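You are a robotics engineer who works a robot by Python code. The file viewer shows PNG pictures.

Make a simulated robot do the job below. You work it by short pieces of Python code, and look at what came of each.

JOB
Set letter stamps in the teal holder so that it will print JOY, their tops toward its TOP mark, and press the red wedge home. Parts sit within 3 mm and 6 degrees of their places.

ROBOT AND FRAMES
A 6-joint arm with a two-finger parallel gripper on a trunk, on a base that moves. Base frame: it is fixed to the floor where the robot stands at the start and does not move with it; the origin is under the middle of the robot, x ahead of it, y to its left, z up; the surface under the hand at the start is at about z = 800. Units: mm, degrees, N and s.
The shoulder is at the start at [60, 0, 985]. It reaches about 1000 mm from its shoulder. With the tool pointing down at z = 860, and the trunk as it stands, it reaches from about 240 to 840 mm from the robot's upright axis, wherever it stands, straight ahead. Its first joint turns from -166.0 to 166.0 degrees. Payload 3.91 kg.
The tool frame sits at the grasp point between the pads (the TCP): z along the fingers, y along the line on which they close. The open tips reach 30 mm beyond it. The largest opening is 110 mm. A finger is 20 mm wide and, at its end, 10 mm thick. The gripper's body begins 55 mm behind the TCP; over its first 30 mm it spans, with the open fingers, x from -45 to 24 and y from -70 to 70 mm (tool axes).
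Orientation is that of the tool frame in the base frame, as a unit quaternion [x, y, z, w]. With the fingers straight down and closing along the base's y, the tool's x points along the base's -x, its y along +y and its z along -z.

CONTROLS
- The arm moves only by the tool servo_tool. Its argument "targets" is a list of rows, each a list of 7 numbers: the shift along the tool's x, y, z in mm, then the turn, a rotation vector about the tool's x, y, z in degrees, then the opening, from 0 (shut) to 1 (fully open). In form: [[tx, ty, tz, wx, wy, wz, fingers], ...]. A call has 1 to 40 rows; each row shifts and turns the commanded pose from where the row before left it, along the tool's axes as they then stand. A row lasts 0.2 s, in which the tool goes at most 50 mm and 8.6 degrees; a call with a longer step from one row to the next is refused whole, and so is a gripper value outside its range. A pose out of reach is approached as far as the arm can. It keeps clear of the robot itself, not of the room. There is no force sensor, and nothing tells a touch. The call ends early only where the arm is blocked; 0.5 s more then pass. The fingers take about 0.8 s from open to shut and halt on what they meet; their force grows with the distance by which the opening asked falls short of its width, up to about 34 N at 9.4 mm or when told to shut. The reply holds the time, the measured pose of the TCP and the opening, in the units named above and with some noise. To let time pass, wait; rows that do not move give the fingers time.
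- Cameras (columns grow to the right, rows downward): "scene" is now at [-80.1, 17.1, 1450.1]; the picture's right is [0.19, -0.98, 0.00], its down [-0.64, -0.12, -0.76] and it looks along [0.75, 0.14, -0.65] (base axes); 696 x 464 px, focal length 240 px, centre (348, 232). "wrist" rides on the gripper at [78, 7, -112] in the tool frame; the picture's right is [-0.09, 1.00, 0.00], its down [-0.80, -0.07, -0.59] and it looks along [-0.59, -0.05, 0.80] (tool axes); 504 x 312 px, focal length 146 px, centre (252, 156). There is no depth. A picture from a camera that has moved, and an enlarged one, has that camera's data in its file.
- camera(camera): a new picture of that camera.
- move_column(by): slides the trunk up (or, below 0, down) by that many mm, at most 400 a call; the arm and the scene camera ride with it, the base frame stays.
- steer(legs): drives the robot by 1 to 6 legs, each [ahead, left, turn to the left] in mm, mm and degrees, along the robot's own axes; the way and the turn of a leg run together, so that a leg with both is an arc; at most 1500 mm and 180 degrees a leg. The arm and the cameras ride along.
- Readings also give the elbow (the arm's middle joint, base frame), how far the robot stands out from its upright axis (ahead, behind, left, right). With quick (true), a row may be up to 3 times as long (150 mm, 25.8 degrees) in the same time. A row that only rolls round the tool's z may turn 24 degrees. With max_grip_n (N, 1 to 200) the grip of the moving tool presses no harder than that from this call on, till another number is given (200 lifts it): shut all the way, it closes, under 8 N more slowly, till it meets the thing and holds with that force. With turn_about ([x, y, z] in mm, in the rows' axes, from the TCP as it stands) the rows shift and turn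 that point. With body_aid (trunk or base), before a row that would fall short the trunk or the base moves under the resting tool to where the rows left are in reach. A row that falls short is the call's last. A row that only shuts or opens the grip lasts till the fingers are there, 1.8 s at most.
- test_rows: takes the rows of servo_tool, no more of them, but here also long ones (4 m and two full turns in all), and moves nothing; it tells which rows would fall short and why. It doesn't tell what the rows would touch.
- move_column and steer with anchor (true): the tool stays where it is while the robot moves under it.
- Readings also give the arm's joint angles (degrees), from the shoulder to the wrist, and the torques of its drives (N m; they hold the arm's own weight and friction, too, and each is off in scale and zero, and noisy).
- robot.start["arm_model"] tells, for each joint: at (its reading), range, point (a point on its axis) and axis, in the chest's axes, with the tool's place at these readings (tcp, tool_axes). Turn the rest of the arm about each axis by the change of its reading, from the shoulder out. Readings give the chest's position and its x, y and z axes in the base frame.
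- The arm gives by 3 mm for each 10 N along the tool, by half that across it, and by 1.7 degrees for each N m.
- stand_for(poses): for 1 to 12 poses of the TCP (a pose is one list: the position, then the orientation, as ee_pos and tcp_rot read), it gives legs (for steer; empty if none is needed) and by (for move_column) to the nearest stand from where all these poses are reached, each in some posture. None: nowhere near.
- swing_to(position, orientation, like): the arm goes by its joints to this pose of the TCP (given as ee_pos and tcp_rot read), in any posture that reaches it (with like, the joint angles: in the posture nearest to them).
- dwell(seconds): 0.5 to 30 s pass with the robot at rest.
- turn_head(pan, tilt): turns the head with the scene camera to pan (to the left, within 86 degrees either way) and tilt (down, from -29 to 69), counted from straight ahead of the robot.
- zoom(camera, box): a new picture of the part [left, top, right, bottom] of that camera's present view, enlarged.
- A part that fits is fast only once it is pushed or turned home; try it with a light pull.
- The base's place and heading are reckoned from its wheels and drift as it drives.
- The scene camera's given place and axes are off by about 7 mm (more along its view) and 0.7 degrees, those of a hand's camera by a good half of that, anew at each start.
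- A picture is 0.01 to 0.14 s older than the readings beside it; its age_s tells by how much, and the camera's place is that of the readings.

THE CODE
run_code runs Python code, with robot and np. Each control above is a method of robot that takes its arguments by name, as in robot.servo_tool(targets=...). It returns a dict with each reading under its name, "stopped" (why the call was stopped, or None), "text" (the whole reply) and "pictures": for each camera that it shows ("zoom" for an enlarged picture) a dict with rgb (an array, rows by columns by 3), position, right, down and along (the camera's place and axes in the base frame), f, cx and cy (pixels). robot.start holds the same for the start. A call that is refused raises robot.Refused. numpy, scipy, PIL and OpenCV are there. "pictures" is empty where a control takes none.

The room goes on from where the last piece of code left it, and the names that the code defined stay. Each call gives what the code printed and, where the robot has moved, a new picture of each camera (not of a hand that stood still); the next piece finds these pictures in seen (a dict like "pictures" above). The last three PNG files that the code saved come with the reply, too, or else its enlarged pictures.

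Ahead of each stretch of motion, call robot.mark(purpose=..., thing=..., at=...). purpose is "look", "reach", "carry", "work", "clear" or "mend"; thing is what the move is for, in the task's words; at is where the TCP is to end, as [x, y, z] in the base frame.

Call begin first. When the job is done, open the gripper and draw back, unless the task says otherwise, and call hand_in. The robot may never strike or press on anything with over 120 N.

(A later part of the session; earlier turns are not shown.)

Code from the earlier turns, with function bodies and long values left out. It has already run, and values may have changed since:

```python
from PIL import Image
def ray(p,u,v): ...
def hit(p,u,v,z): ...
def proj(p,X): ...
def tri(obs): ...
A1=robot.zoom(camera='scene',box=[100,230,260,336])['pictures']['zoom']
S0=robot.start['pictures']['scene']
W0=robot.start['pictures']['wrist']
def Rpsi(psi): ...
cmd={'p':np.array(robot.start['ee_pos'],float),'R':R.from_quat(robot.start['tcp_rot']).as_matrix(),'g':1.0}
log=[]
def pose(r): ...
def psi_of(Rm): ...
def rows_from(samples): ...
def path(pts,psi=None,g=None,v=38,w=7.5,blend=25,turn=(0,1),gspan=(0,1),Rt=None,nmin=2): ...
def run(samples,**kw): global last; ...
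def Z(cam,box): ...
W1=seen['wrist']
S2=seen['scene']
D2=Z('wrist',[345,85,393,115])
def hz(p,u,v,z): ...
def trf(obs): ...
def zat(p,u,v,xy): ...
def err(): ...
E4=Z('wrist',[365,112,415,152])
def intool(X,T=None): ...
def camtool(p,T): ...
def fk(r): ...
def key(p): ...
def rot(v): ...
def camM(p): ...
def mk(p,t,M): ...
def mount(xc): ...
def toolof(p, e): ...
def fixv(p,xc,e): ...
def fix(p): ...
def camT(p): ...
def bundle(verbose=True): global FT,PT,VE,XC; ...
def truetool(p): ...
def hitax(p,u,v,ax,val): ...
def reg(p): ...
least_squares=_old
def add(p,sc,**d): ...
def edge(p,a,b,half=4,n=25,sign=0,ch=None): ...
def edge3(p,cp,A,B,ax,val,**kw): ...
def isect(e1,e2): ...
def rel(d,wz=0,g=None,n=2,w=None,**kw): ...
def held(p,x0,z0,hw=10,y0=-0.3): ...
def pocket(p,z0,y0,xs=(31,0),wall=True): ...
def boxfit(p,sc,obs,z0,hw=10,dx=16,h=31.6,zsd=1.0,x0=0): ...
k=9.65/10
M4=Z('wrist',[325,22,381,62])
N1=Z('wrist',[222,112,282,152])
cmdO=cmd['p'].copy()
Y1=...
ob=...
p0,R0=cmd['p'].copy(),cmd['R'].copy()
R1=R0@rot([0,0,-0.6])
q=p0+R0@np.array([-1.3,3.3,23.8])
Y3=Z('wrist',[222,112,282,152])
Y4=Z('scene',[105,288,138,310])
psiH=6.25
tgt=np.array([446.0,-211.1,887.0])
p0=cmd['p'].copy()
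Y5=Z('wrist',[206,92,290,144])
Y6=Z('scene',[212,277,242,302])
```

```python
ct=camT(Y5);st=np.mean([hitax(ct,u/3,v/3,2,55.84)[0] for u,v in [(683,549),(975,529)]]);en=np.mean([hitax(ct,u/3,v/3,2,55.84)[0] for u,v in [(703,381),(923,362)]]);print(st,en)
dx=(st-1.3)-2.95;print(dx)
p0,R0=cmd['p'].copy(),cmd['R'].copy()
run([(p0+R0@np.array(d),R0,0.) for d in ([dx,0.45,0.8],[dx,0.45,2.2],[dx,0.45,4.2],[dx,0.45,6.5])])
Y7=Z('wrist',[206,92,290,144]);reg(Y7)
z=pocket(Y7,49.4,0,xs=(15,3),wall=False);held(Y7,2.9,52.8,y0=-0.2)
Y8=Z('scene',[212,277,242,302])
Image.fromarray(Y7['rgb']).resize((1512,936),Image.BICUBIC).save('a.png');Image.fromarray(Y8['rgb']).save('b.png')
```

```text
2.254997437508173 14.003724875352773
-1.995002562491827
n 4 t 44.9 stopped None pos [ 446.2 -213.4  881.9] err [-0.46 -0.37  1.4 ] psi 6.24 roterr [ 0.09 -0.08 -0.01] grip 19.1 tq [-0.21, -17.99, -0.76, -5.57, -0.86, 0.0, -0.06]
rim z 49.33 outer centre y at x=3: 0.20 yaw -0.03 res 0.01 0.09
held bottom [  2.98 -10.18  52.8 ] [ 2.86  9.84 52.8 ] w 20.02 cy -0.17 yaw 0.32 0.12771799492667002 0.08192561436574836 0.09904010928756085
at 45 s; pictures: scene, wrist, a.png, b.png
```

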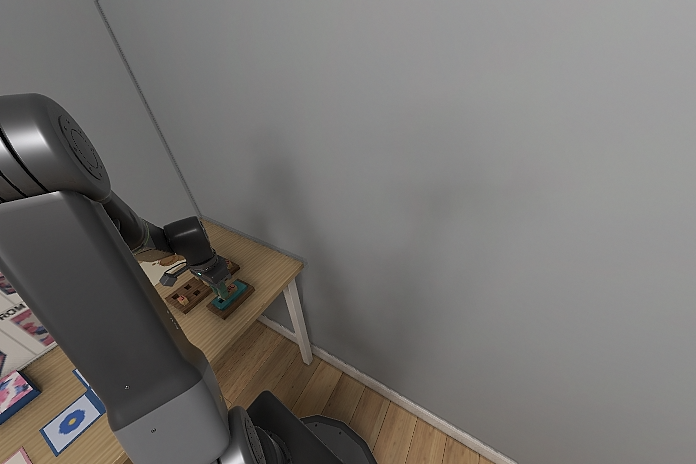

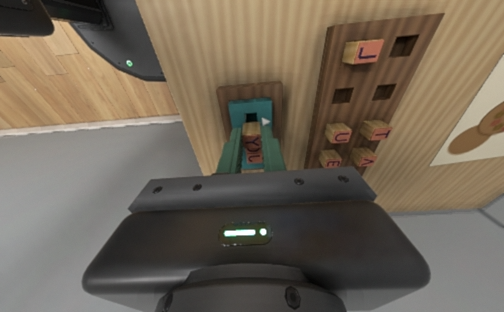

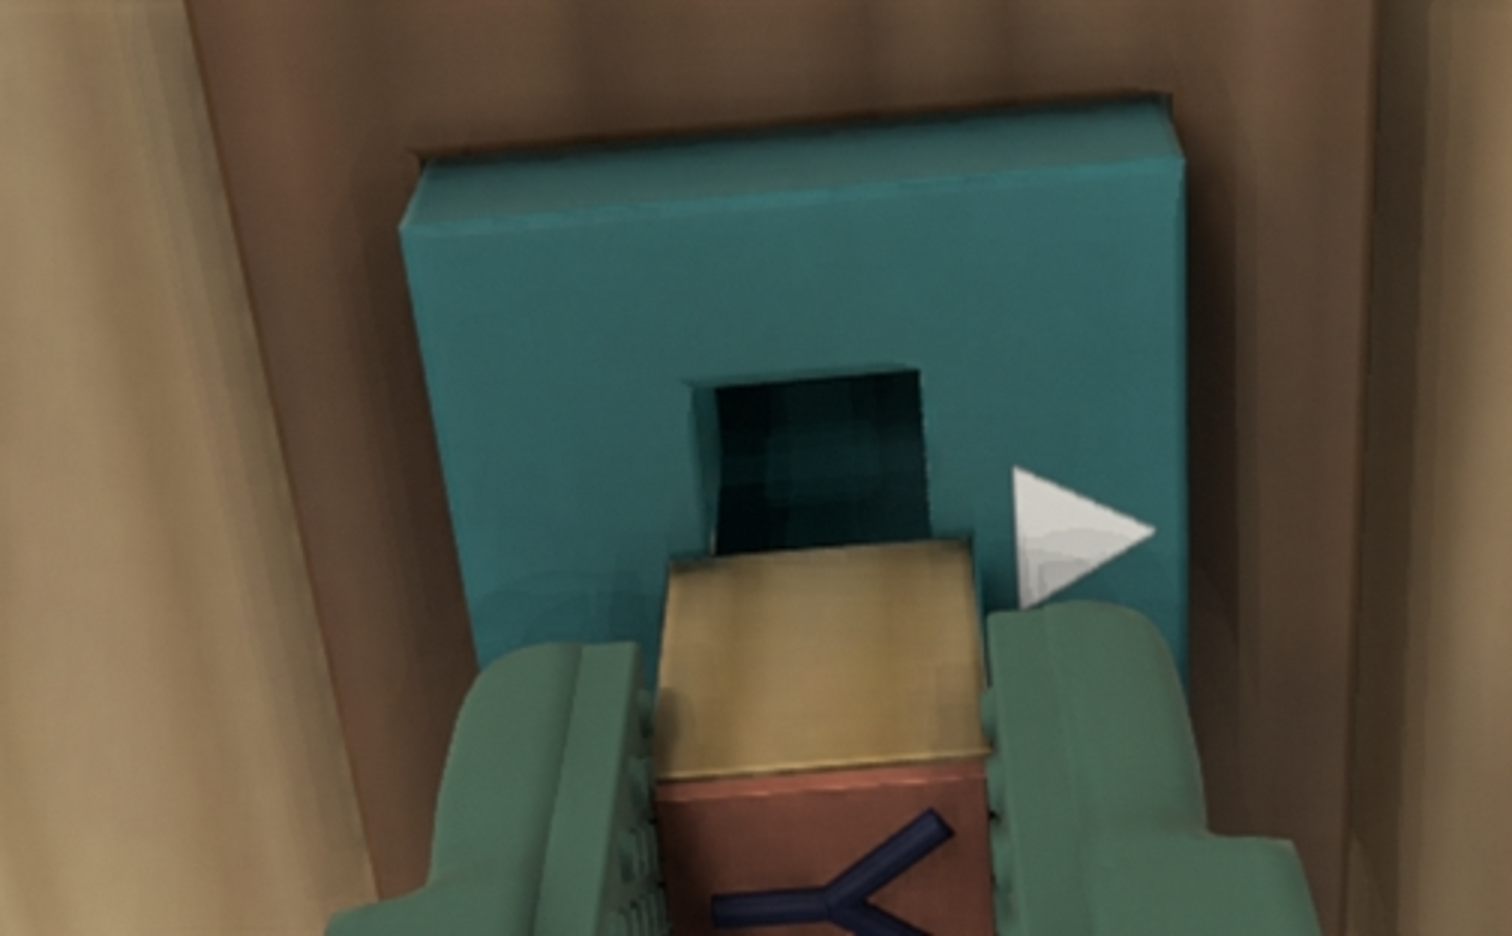

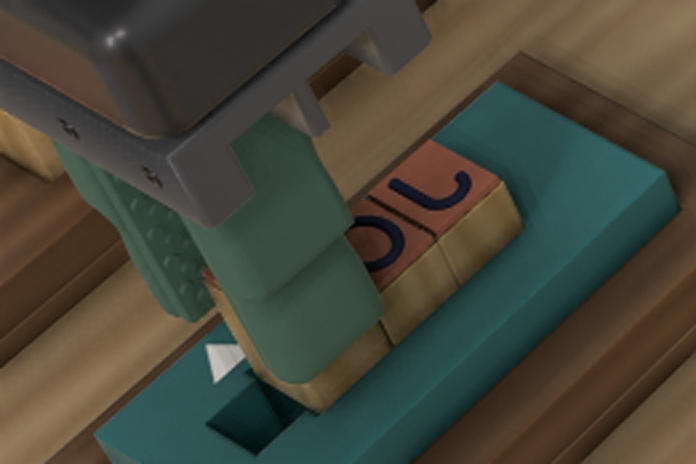

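```python
p0,R0=cmd['p'].copy(),cmd['R'].copy()
run([(p0+R0@np.array(d),R0,0.) for d in ([0,0.1,4],[0,0.1,9],[-0.4,0.1,12.6],[-1.6,0.1,13.2],[-1.6,0.1,14.8])])
Y9=Z('wrist',[200,100,300,176]);reg(Y9)
z=pocket(Y9,35,0,xs=(17,14),wall=False)
Y10=Z('scene',[212,277,242,302])
Image.fromarray(Y9['rgb']).resize((1512,936),Image.BICUBIC).save('a.png');Image.fromarray(Y10['rgb']).save('b.png')
```

```text
n 5 t 46.3 stopped None pos [ 445.5 -215.2  867.4] err [-1.44 -0.59  1.7 ] psi 6.24 roterr [ 0.09 -0.08 -0.01] grip 19.1 tq [0.65, -18.09, -0.95, -5.1, -0.94, -0.07, -0.07]
rim z 35.62 outer centre y at x=14: 0.13 yaw 0.16 res 0.04 0.02
at 46 s; pictures: scene, wrist, a.png, b.png
```

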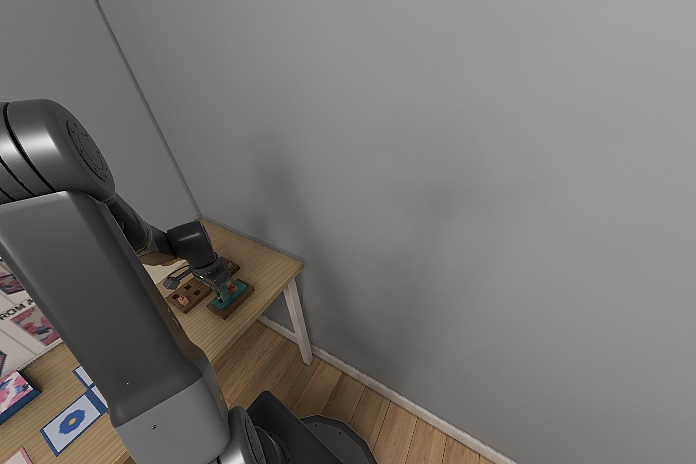

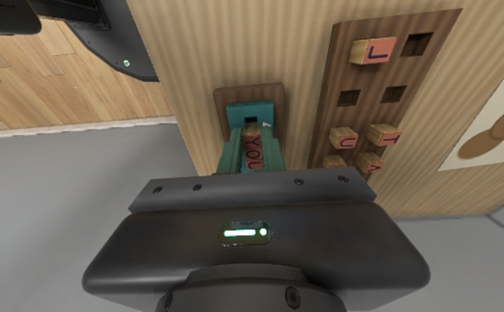

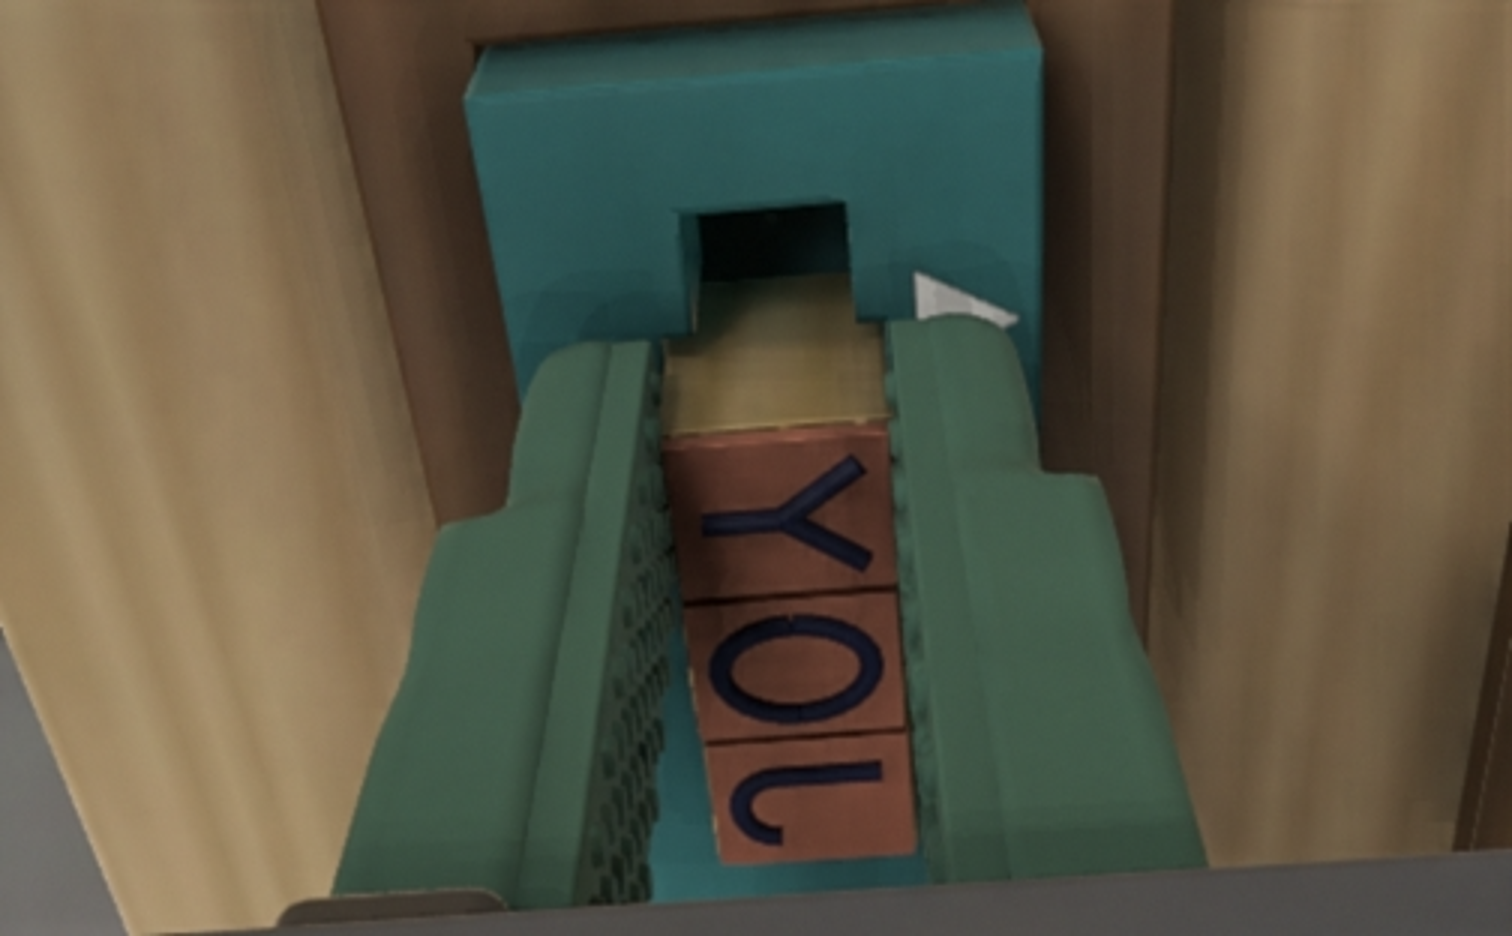

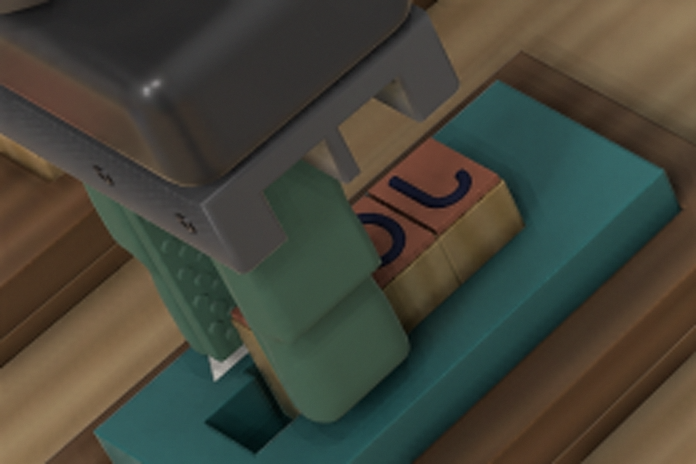

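```python
ct=camT(Y9);print('slot end',[hitax(ct,u/3,v/3,2,35.4) for u,v in [(679,213),(846,201)]],'Y face',[hitax(ct,u/3,v/3,2,21.3) for u,v in [(663,434),(891,416)]])
for k_ in ['WtNL','WtFL','WtNR','WtFR','WbNL','WbNR','WbFR','WmNL','WmNR','WmFR']: print(k_,PT[k_])
Sx=dict(log and seen['scene'],cam='scene')
print('board foot',trf([(Y4,168,409),(D2,444,9),(E4,418,42),(M4,442,38)]))
print('board front lower corner',trf([(Y4,157,401),(E4,452,42),(M4,465,32)]))
W1['cam']='wrist';S2['cam']='scene'
Image.fromarray(W1['rgb']).crop((330,0,504,220)).resize((696,880),Image.BICUBIC).save('a.png')
Image.fromarray(S0['rgb']).crop((270,140,370,240)).resize((800,800),Image.BICUBIC).save('b.png')
Image.fromarray(A1['rgb']).save('c.png')
Q1=Z('scene',[0,210,150,350]);Image.fromarray(Q1['rgb']).save('c.png')
```

```text
slot end [array([17.09, -7.1 , 35.4 ]), array([16.9 ,  7.31, 35.4 ])] Y face [array([ 3.43, -9.48, 21.3 ]), array([ 3.45,  9.8 , 21.3 ])]
WtNL [722.95 -20.51 831.19]
WtFL [735.12 -20.4  831.21]
WtNR [722.6  -34.3  831.17]
WtFR [734.74 -34.43 831.17]
WbNL [725.05 -21.61 800.31]
WbNR [724.88 -33.26 800.31]
WbFR [732.91 -33.31 800.37]
WmNL [722.8  -20.65 812.6 ]
WmNR [722.71 -34.45 812.58]
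WmFR [734.37 -34.72 812.62]
board foot (array([729.98,   7.28, 801.27]), [array([-2.1, -1.4]), array([-0.7, -4.3]), array([ 1.5, -1.4]), array([-3.3,  5.3])])
board front lower corner (array([729.02,   7.78, 804.97]), [array([-4.6,  0.1]), array([-5.1,  1.3]), array([-1. , -3.4])])
at 46 s; pictures: a.png, b.png, c.png
```

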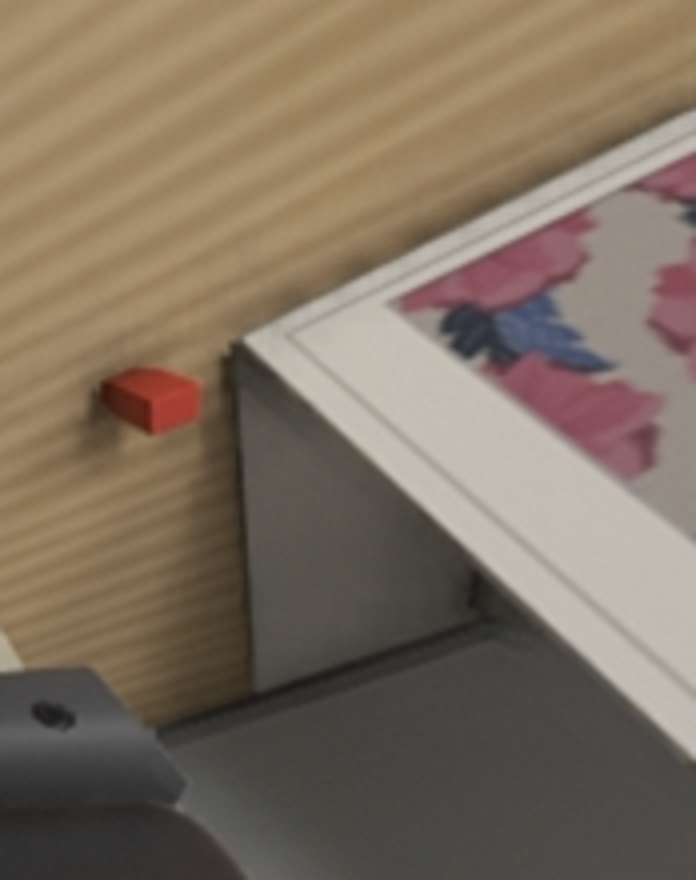

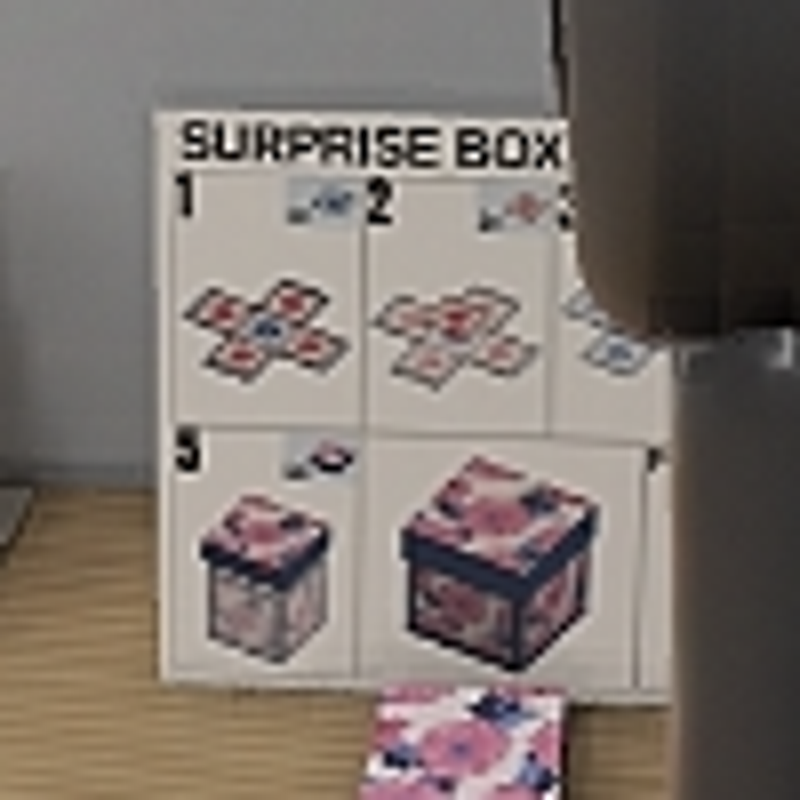

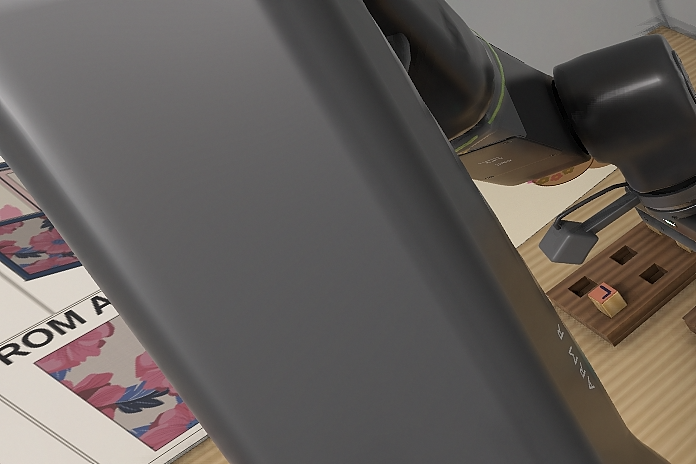

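```python
Sfull=dict(Y4,f=240.2,cx=348.,cy=232.)
for uv in [(108,310),(17,229)]: print('scene',hitax(fix(Sfull),*uv,1,8))
for uv in [(330+245/4,343/4),(330+690/4,762/4)]: print('wrist',hitax(fix(W1),*uv,1,8))
# left end of the board
print(hz(S0,270+160/8,140+685/8,803))
o,d=ray(fix(S0),270+155/8,140+110/8);yl=hz(S0,270+160/8,140+685/8,803)[1];print(hitax(fix(S0),270+155/8,140+110/8,1,yl))
ct=camT(dict(W0))
for uv in [(127,207),(377,201),(84,282),(428,272),(150,178),(360,168)]: print(uv,hitax(ct,*uv,0,20),hitax(ct,*uv,0,30))
```

```text
scene [705.1    8.   824.27]
scene [ 714.66    8.   1128.97]
wrist [729.51   8.   807.03]
wrist [792.91   8.   937.03]
[683.19 424.52 803.  ]
[ 797.4   424.52 1079.98]
(127, 207) [ 20.   -57.85 -72.19] [ 30.   -46.21 -79.63]
(377, 201) [ 20.    54.08 -75.98] [ 30.    45.56 -82.74]
(84, 282) [  20.    -52.28 -100.  ] [  30.    -41.65 -102.43]
(428, 272) [ 20.    52.27 -99.85] [  30.     44.08 -102.3 ]
(150, 178) [ 20.   -57.68 -52.95] [ 30.   -46.07 -63.85]
(360, 168) [ 20.    58.88 -55.75] [ 30.    49.49 -66.15]
at 46 s; pictures: none, as the robot has not moved
```

```python
cmdY=cmd['p'].copy();RY=cmd['R'].copy()
robot.mark(purpose='clear',thing='letter stamp Y',at=[446.9,-214.6,900])
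p0,R0=cmd['p'].copy(),cmd['R'].copy()
run([(p0+[0,0,0.5],R0,0.28)])
PITCH=-15
Rw=Rpsi(89)@rot([0,PITCH,0])
tW=np.array([728.9,-27.4,852.5])+12.5*Rpsi(89)[:,0]
robot.mark(purpose='reach',thing='red wedge',at=tW.tolist())
sm=path([p0+[0,0,58],tW+[-8,-6,56],tW+[0,0,26]],Rt=Rw,g=0.28,v=40,w=8,turn=(0.1,0.88),blend=26)
print(robot.test_rows(targets=rows_from(sm))['text'])
run(sm)
V1=Z('wrist',[215,95,290,142]);reg(V1)
V2=Z('scene',[212,277,242,302])
Image.fromarray(V1['rgb']).resize((1512,936),Image.BICUBIC).save('a.png');Image.fromarray(V2['rgb']).save('b.png')
```

```text
n 1 t 47.1 stopped None pos [ 445.7 -215.1  867.7] err [-1.24 -0.49  1.5 ] psi 6.24 roterr [ 0.17 -0.15 -0.01] grip 31.0 tq [-0.49, -18.67, -0.86, -5.33, -0.93, -0.07, -0.01]
every row is in reach
n 18 t 51.9 stopped None pos [715.4 -26.2 878.8] err [-1.    0.98  0.3 ] psi 88.69 roterr [-0.29 -0.06 -0.31] grip 31.0 tq [-0.3, -25.39, -0.5, -7.44, -1.1, -0.13, -0.08]
at 52 s; pictures: scene, wrist, a.png, b.png
```

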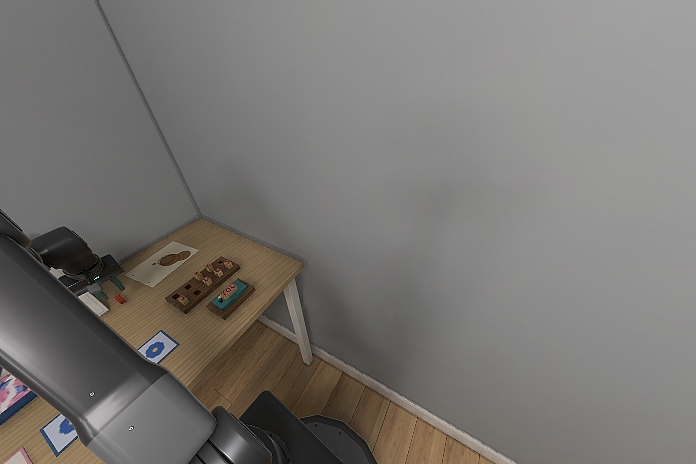

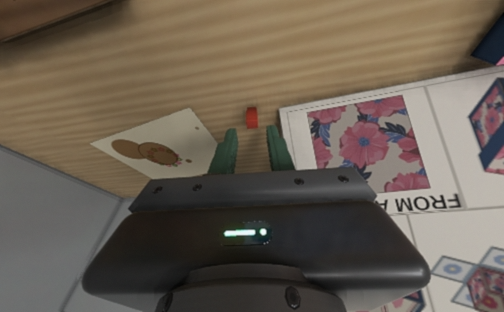

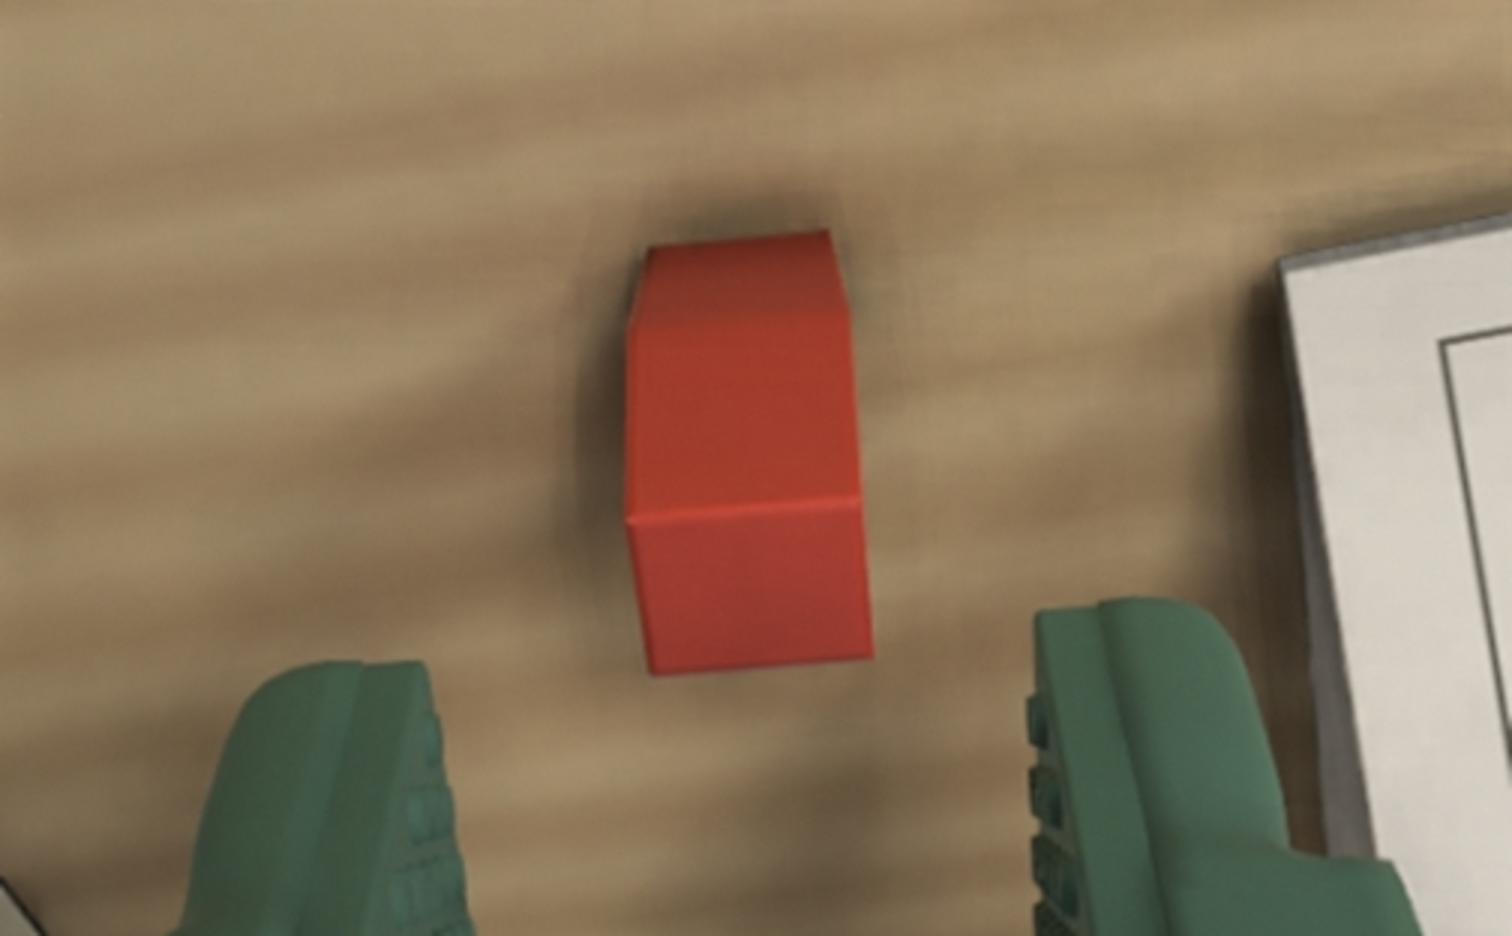

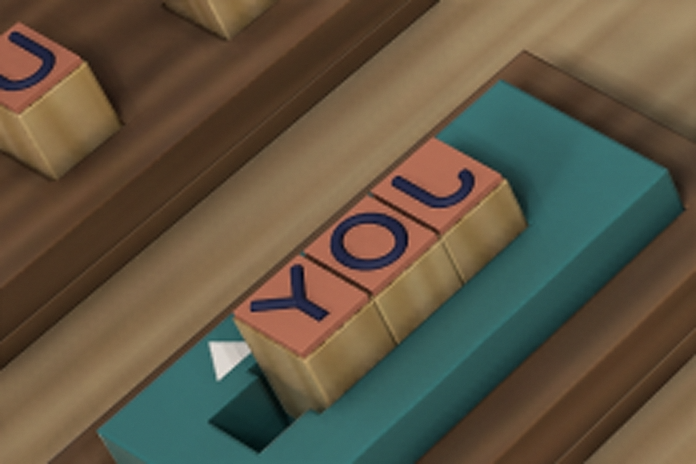

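```python
RP=rot([0,PITCH,0])   # tool axes in the level frame
_camT=camT
def camL(p): mt,mR=mount(XC);return mk(p,RP@mt,RP@mR)
def wfit(p,sc,obs,z0,zsd=1.0,tilt=False):
    ct=camL(p)
    def pt(x,c_): return x[:3]+rot([x[4],x[5],x[3]])@np.array([c_[0],c_[1],-c_[2]])
    def res(x): return np.r_[np.concatenate([proj(ct,pt(x,c_))-np.array(uv)/sc for c_,uv in obs])/0.5,(x[2]-z0)/zsd,x[4:]/(1.5 if tilt else .2)]
    s=least_squares(res,[-12,0,z0,0,0,0]);print('foot centre, yaw, tilts',s.x,'res',np.round(s.fun*.5,1));return s.x
WC=[(3.95,-5.85,0),(3.95,5.85,0),(6.05,-7,12.3),(6.05,7,12.3),(6.05,-7,31),(6.05,7,31),(-6.05,-7,31),(-6.05,7,31)]
xw=wfit(V1,3,list(zip(WC,[(649,247),(829,230),(629,325),(849,308),(627,521),(862,498),(650,676),(875,658)])),78)
print('tip corners (level frame)',RP@[8.0,0,29.7],RP@[-11.5,0,29.7])
print('world',pose(last)[0]+Rpsi(88.7)@xw[:3])
V3=Z('scene',[85,270,145,320])
print(trf([(V1,649/3,247/3),(Y4,427,272)]),trf([(V1,829/3,230/3),(Y4,357,317)]))
```

```text
foot centre, yaw, tilts [-11.15   0.89  78.99  -0.33  -0.16  -0.06] res [ 0.3 -0.8 -0.7 -0.5 -0.5  1.6  0.5  0.6 -0.4 -0.7  0.7  0.1 -0.1  0.   0.1 -0.2  0.5 -0.4 -0.1]
tip corners (level frame) [ 0.04  0.   30.76] [-18.8    0.    25.71]
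world [726.56 -25.56 799.81]
(array([720.27, -32.71, 803.26]), [array([-7.9,  3.6]), array([-7.4,  7.7])]) (array([720.07, -20.83, 803.3 ]), [array([-6.9,  2.1]), array([-7.1,  5.9])])
at 52 s; pictures: 116_zoom.png
```

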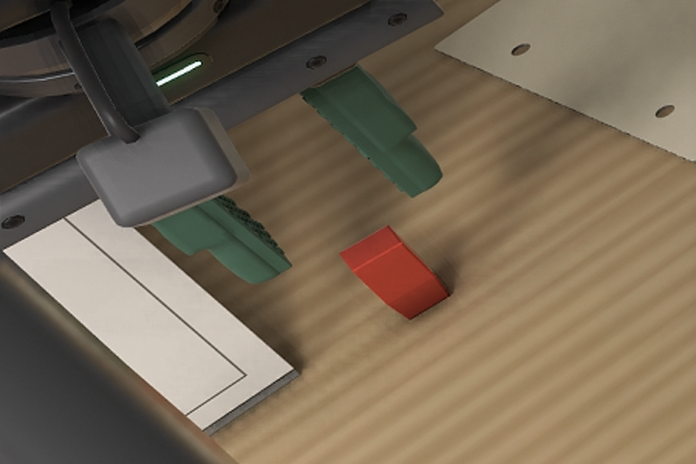

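```python
p0=cmd['p'].copy();Lv=cmd['R']@RP.T;R1=Lv@rot([0,0,-0.33])@RP
q=p0+Lv@np.array([2.6,0.9,26.9])
robot.mark(purpose='reach',thing='red wedge',at=q.tolist())
run([(p0+Lv@np.array([1.8,0.6,8]),R1,0.27),(p0+Lv@np.array([2.6,0.9,20]),R1,0.25),(q,R1,0.24),(q,R1,0.22),(q,R1,0.0)],max_grip_n=30)
V4=Z('wrist',[222,108,282,148]);reg(V4);V5=Z('scene',[95,280,140,312])
Image.fromarray(V4['rgb']).resize((1512,936),Image.BICUBIC).save('a.png');Image.fromarray(V5['rgb']).save('b.png')
```

```text
n 5 t 53.8 stopped None pos [713.3 -28.3 851.5] err [-0.52 -2.06 -0.1 ] psi 89.50 roterr [-0.28  0.18  0.17] grip 12.8 tq [-0.13, -25.55, -0.72, -7.66, -0.93, -0.24, -0.12]
at 54 s; pictures: scene, wrist, a.png, b.png
```

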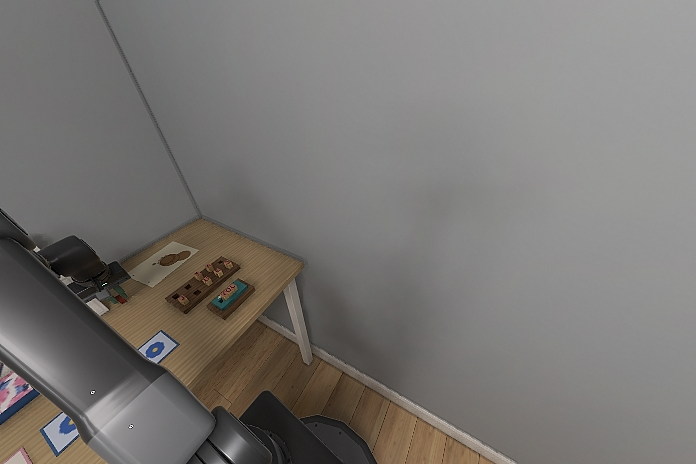

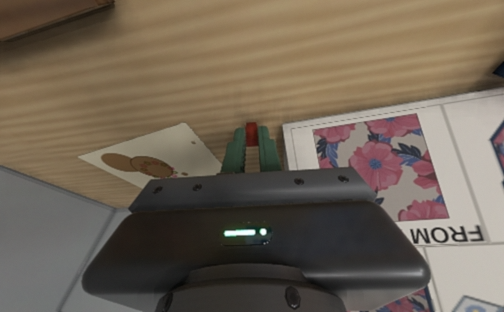

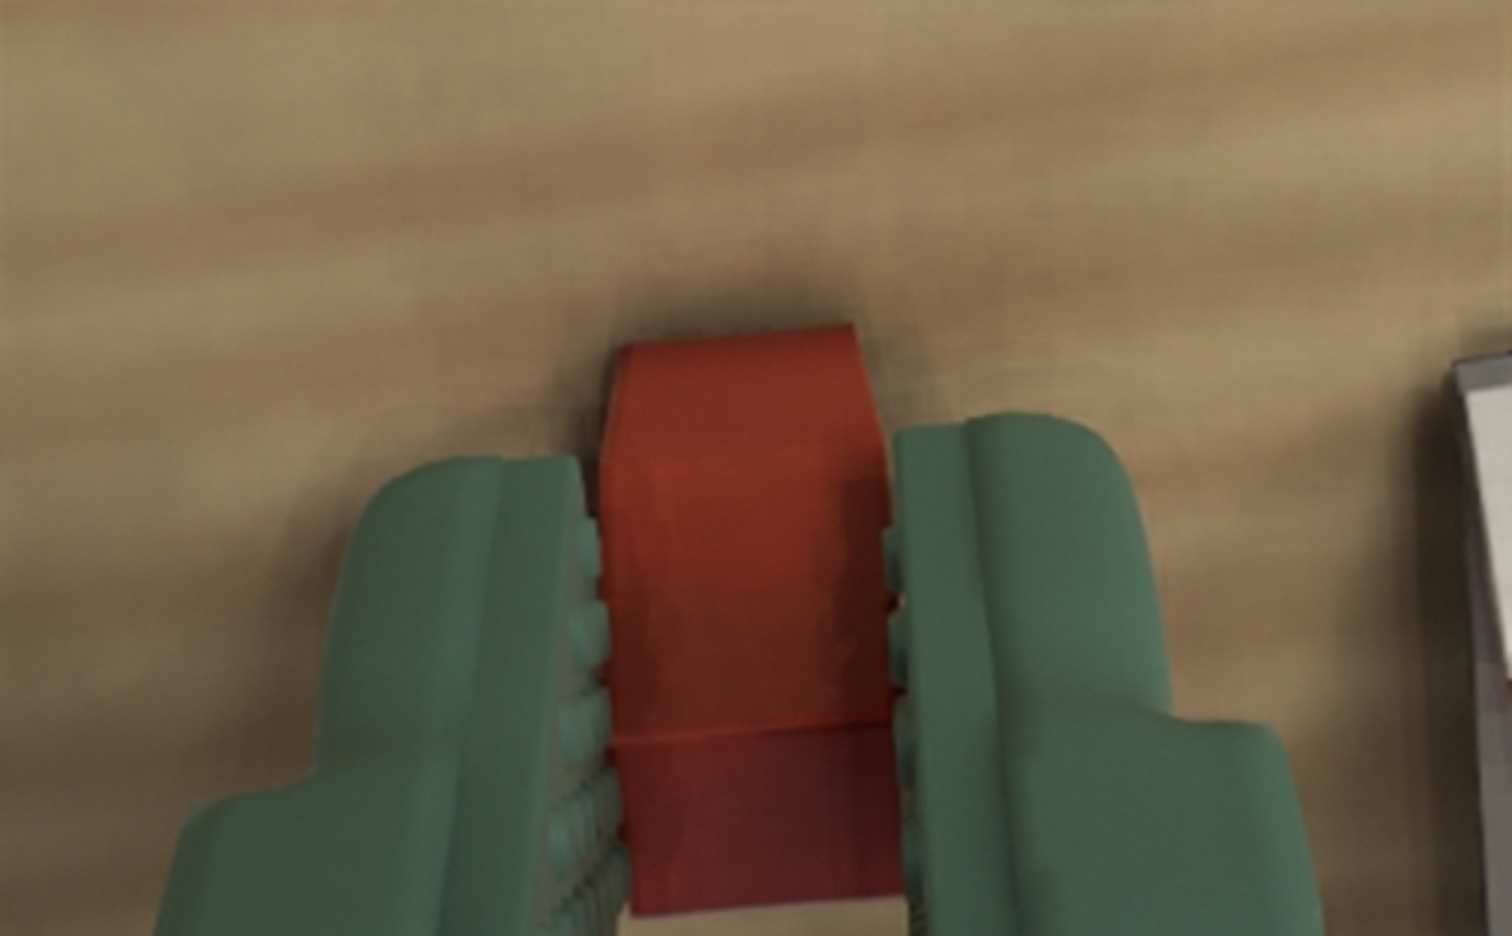

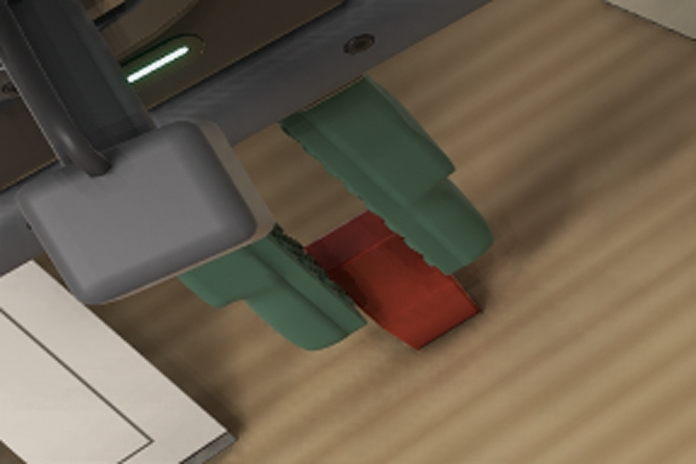

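```python
xw=wfit(V4,3,list(zip(WC,[(623,346),(853,324),(601,462),(886,443),(606,745),(897,720),(630,917),(908,894)])),51.5,tilt=True)
tgt=cmdY+RY@np.array([10.6-xw[0],0.0-xw[1],0]);tgt[2]=831.2+xw[2]+3.5;print(tgt)
Rh=Rpsi(6.25)@RP
robot.mark(purpose='carry',thing='red wedge',at=[tgt[0],tgt[1],tgt[2]-20])
p0=cmd['p'].copy()
sm=path([p0+[-6,-3,64],tgt+[0,4,38],tgt],Rt=Rh,v=38,w=8,turn=(0.14,0.88),blend=24)
print(robot.test_rows(targets=rows_from(sm))['text'])
run(sm)
V6=Z('wrist',[206,95,290,147]);reg(V6);V7=Z('scene',[208,280,238,304])
Image.fromarray(V6['rgb']).resize((1512,936),Image.BICUBIC).save('a.png');Image.fromarray(V7['rgb']).save('b.png')
```

```text
foot centre, yaw, tilts [-15.24  -0.5   53.     0.47   0.2    0.62] res [ 1.3 -1.9 -0.8 -0.4 -0.2  2.6 -1.2  1.7 -2.  -1.1  1.9 -0.1 -0.8 -0.9  1.7  0.   0.7  0.1  0.2]
[ 444.62 -188.88  887.7 ]
every row is in reach
n 18 t 57.9 stopped None pos [ 443.8 -189.4  887.8] err [-0.82 -0.52  0.1 ] psi 6.09 roterr [ 0.02  0.31 -0.16] grip 12.8 tq [-0.97, -15.97, -0.36, -5.01, -1.03, -0.05, -0.02]
at 58 s; pictures: scene, wrist, a.png, b.png
```

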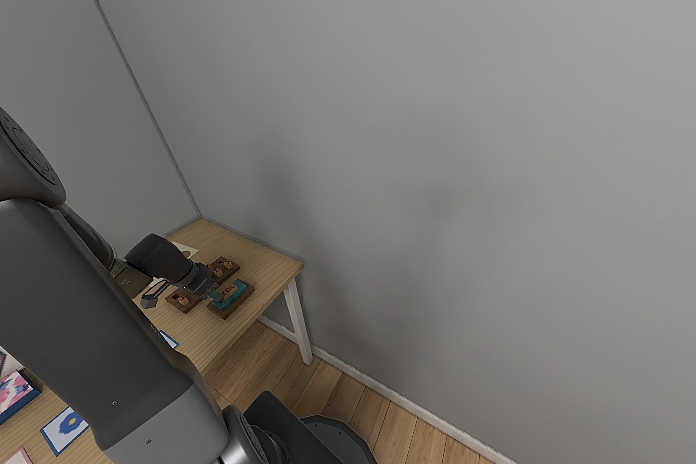

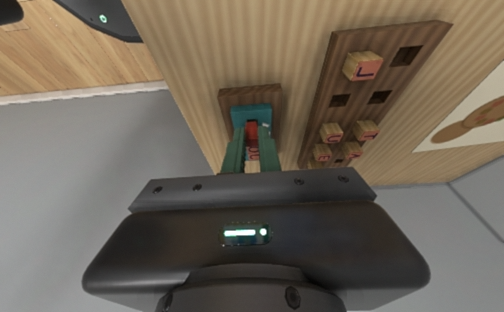

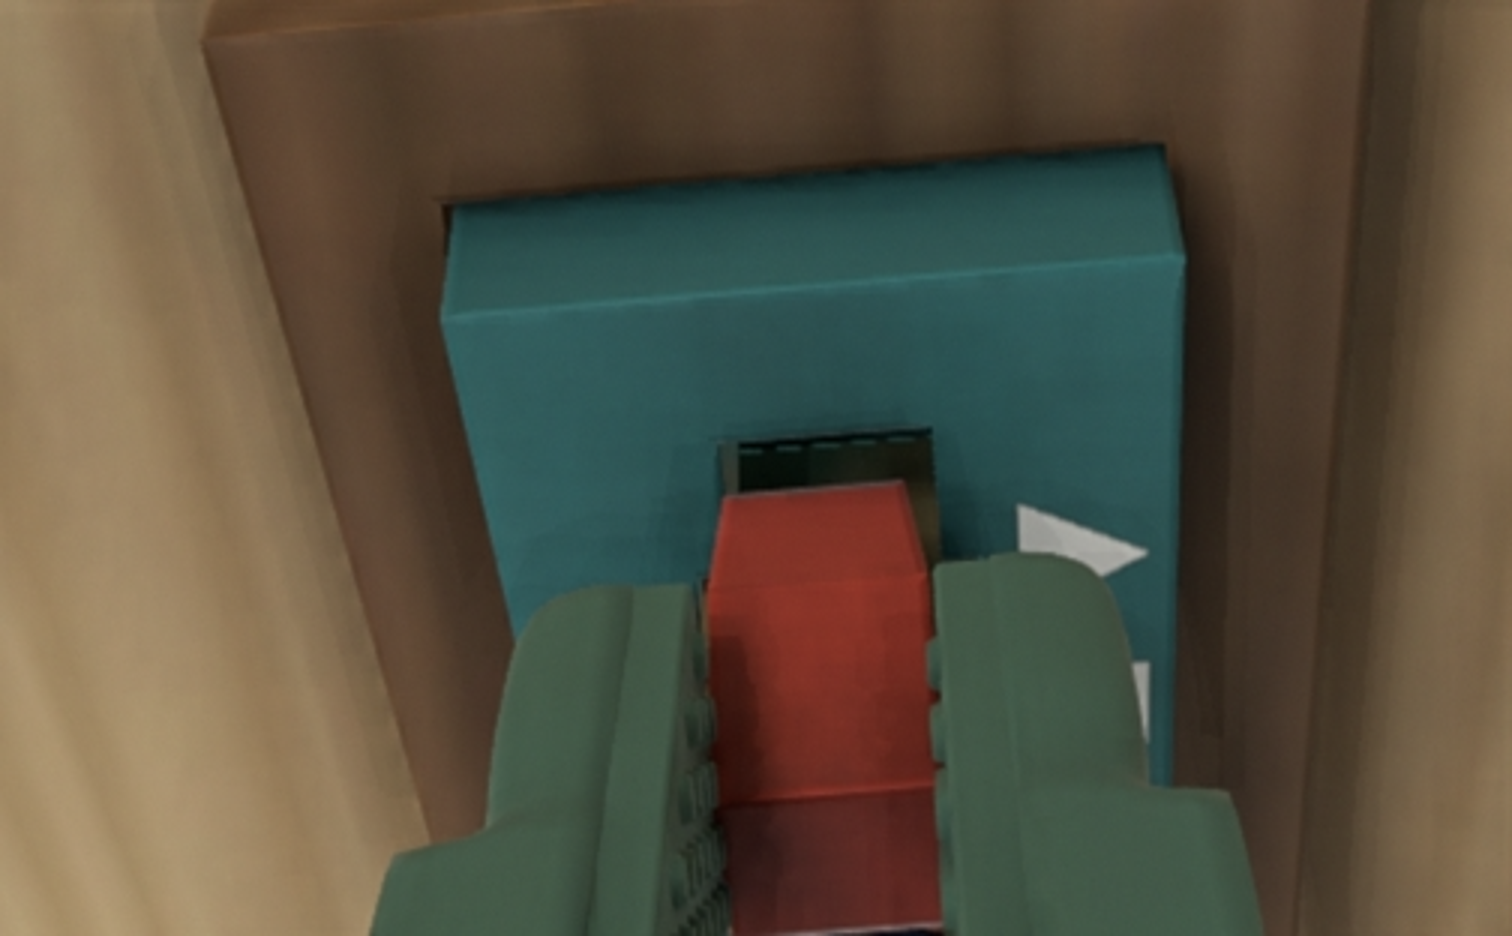

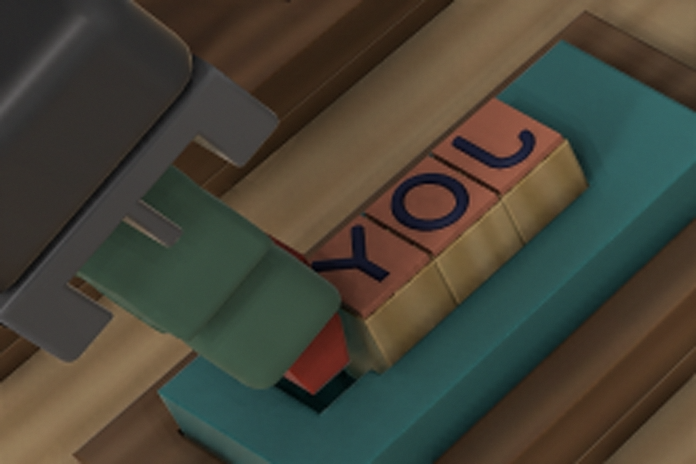

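```python
def pocketL(*a,**k):
    global camT
    camT=camL
    try: return pocket(*a,**k)
    finally: camT=_camT
z=pocketL(V6,56.5,0.3,xs=(-2,-10),wall=False)
cl=camL(V6)
se=[hitax(cl,u/3,v/3,2,z) for u,v in [(717,444),(932,429)]];print('slot end',se,'corners',[hitax(cl,u/3,v/3,2,z) for u,v in [(441,319),(1186,258)]])
for zz in (51,52,53): print(zz,[hitax(cl,u/3,v/3,2,zz) for u,v in [(724,497),(904,482)]])
A_,ra=trf([(V6,724/3,497/3),(V7,311,397)]);B_,rb=trf([(V6,717/3,444/3),(V7,319,413)]);print(A_,ra,B_,rb,Rpsi(6.2).T@(A_-B_))
print('foot length',np.linalg.norm(hz(V7,311,397,A_[2])-hz(V7,352,362,A_[2])),'Y to end',np.linalg.norm(hz(V7,319,413,B_[2])-hz(V7,357,379,B_[2])))
```

```text
rim z 55.84 outer centre y at x=-10: 0.47 yaw 0.28 res 0.55 0.34
slot end [array([-9.09, -6.87, 55.84]), array([-9.33,  7.75, 55.84])] corners [array([  2.58, -23.5 ,  55.84]), array([ 2.33, 24.64, 55.84])]
51 [array([-9.76, -6.47, 51.  ]), array([-9.75,  5.63, 51.  ])]
52 [array([-10.56,  -6.56,  52.  ]), array([-10.54,   5.62,  52.  ])]
53 [array([-11.35,  -6.65,  53.  ]), array([-11.34,   5.61,  53.  ])]
[ 439.65 -198.8   838.25] [array([-2.2, -4.3]), array([ 0.9, -5.2])] [ 439.28 -198.38  833.54] [array([-1.6, -3.2]), array([ 0.8, -3.9])] [-0.46  0.33 -4.71]
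foot length 8.887962238539446 Y to end 8.480050622438403
at 58 s; pictures: none, as the robot has not moved
```

```python
p0,R0=cmd['p'].copy(),cmd['R'].copy();Lv=R0@RP.T
run([(p0+Lv@np.array(d),R0,0.) for d in ([-1.2,0.6,1.5],[-1.7,0.9,5],[-1.7,0.9,10],[-1.7,0.9,15],[-1.7,0.9,19],[-1.7,0.9,22])])
def look(z0):
    global Va,Vb
    Va=Z('wrist',[206,98,290,160]);reg(Va);Vb=Z('scene',[208,280,238,304])
    cl=camL(Va);z=z0
    Image.fromarray(Va['rgb']).resize((1512,936),Image.BICUBIC).save('a.png');Image.fromarray(Vb['rgb']).save('b.png')
look(34)
```

```text
n 6 t 59.4 stopped None pos [ 445.3 -192.2  866. ] err [-0.4  -1.73  0.3 ] psi 6.17 roterr [ 0.17  0.33 -0.08] grip 12.8 tq [-0.32, -16.93, -0.76, -5.59, -0.97, -0.41, -0.09]
at 59 s; pictures: scene, wrist, a.png, b.png
```

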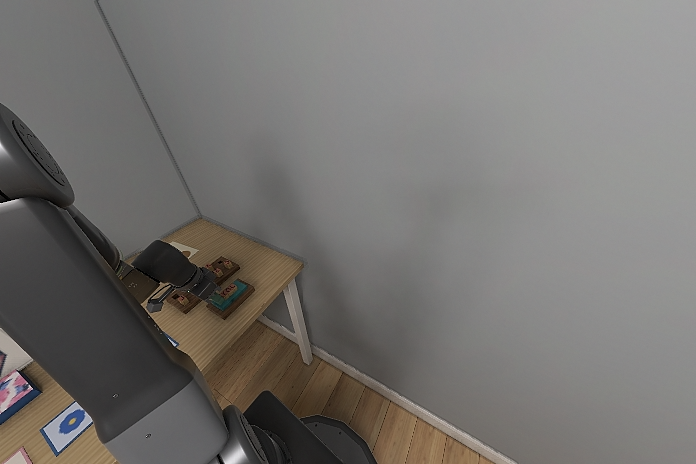

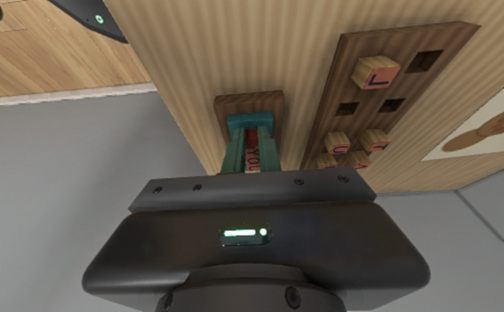

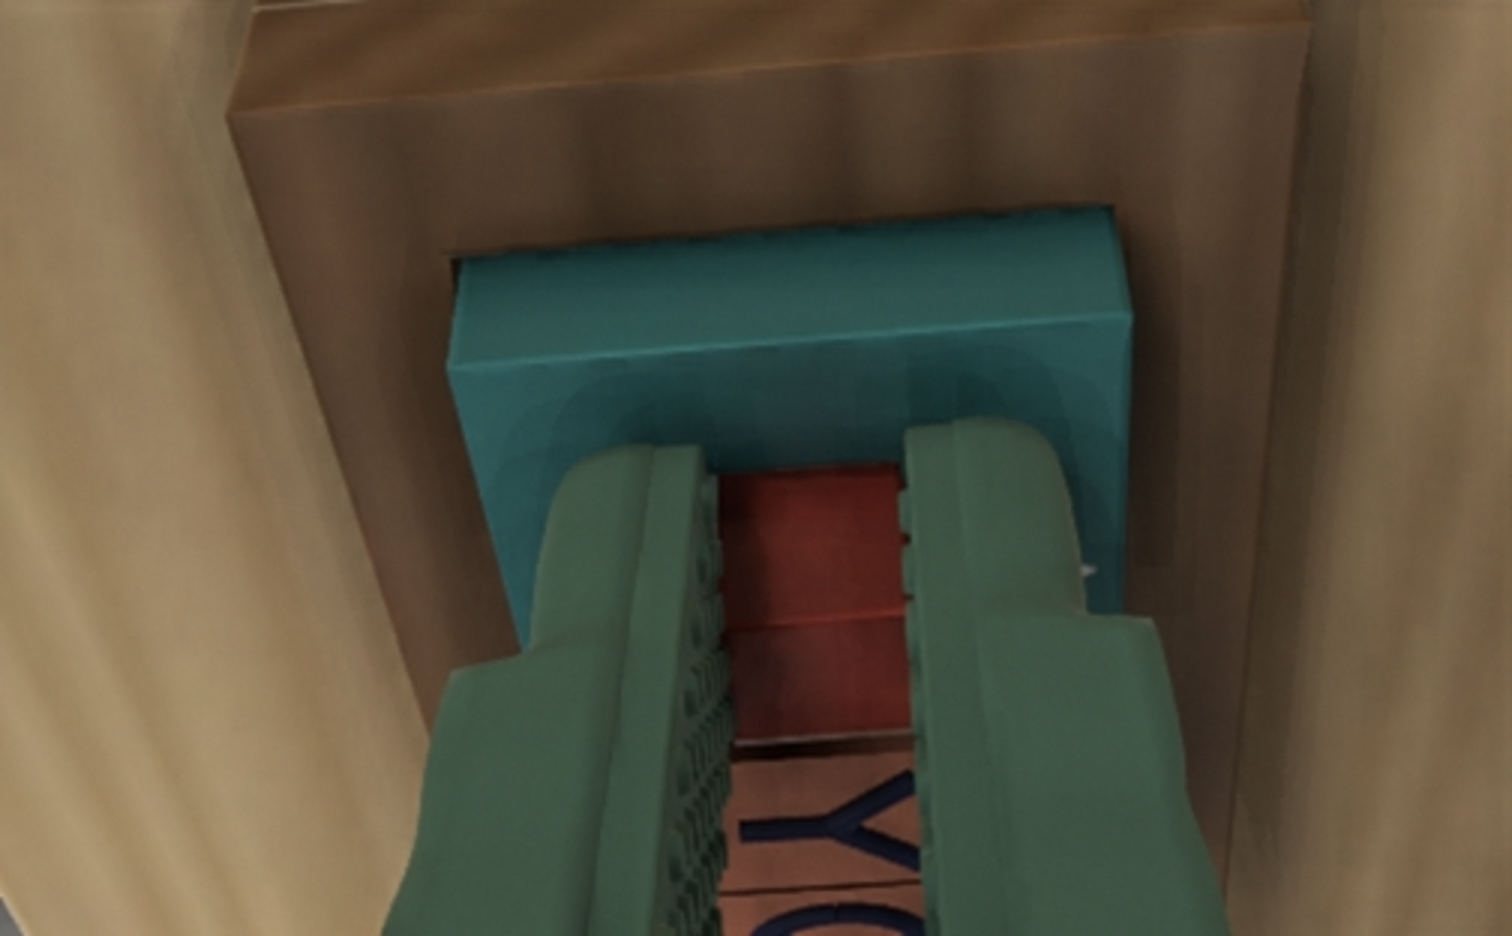

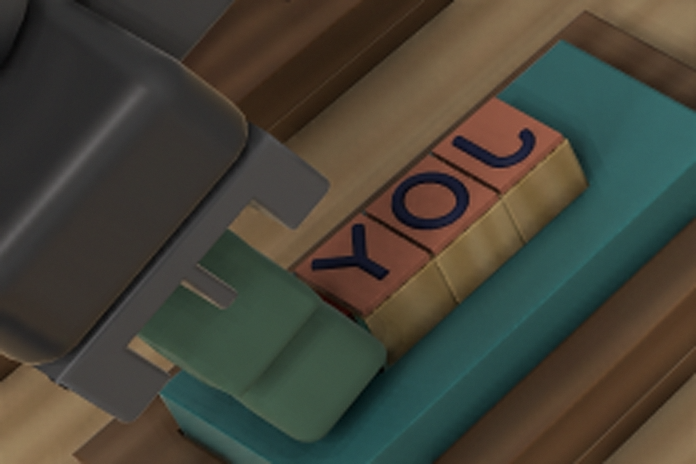

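```python
def rimz(p,a,b,sc=3):
    cl=camL(p);A=hitax(cl,a[0]/sc,a[1]/sc,2,34);B=hitax(cl,b[0]/sc,b[1]/sc,2,34);cz=cl['position'][2]
    z=cz+(34-cz)*48.1/np.linalg.norm(A-B);return z,hitax(cl,a[0]/sc,a[1]/sc,2,z),hitax(cl,b[0]/sc,b[1]/sc,2,z)
print(rimz(Va,(448,366),(1133,314)));Va0=Va
p0,R0=cmd['p'].copy(),cmd['R'].copy();pSeat=p0.copy()
robot.mark(purpose='work',thing='red wedge',at=(p0-[0,0,1]).tolist())
run([(p0-[0,0,d],R0,0.) for d in (2,4.5,7,7,7)],max_grip_n=200)
look(33)
```

```text
(np.float64(35.08356175174008), array([  5.4 , -24.6 ,  35.08]), array([ 4.98, 23.5 , 35.08]))
n 5 t 60.6 stopped None pos [ 443.6 -191.   864.8] err [-2.1  -0.53  6.1 ] psi 6.17 roterr [-0.21 -0.26 -0.08] grip 12.8 tq [-0.61, -11.33, -0.57, -2.53, -0.12, -0.35, -0.07]
at 61 s; pictures: scene, wrist, a.png, b.png
```

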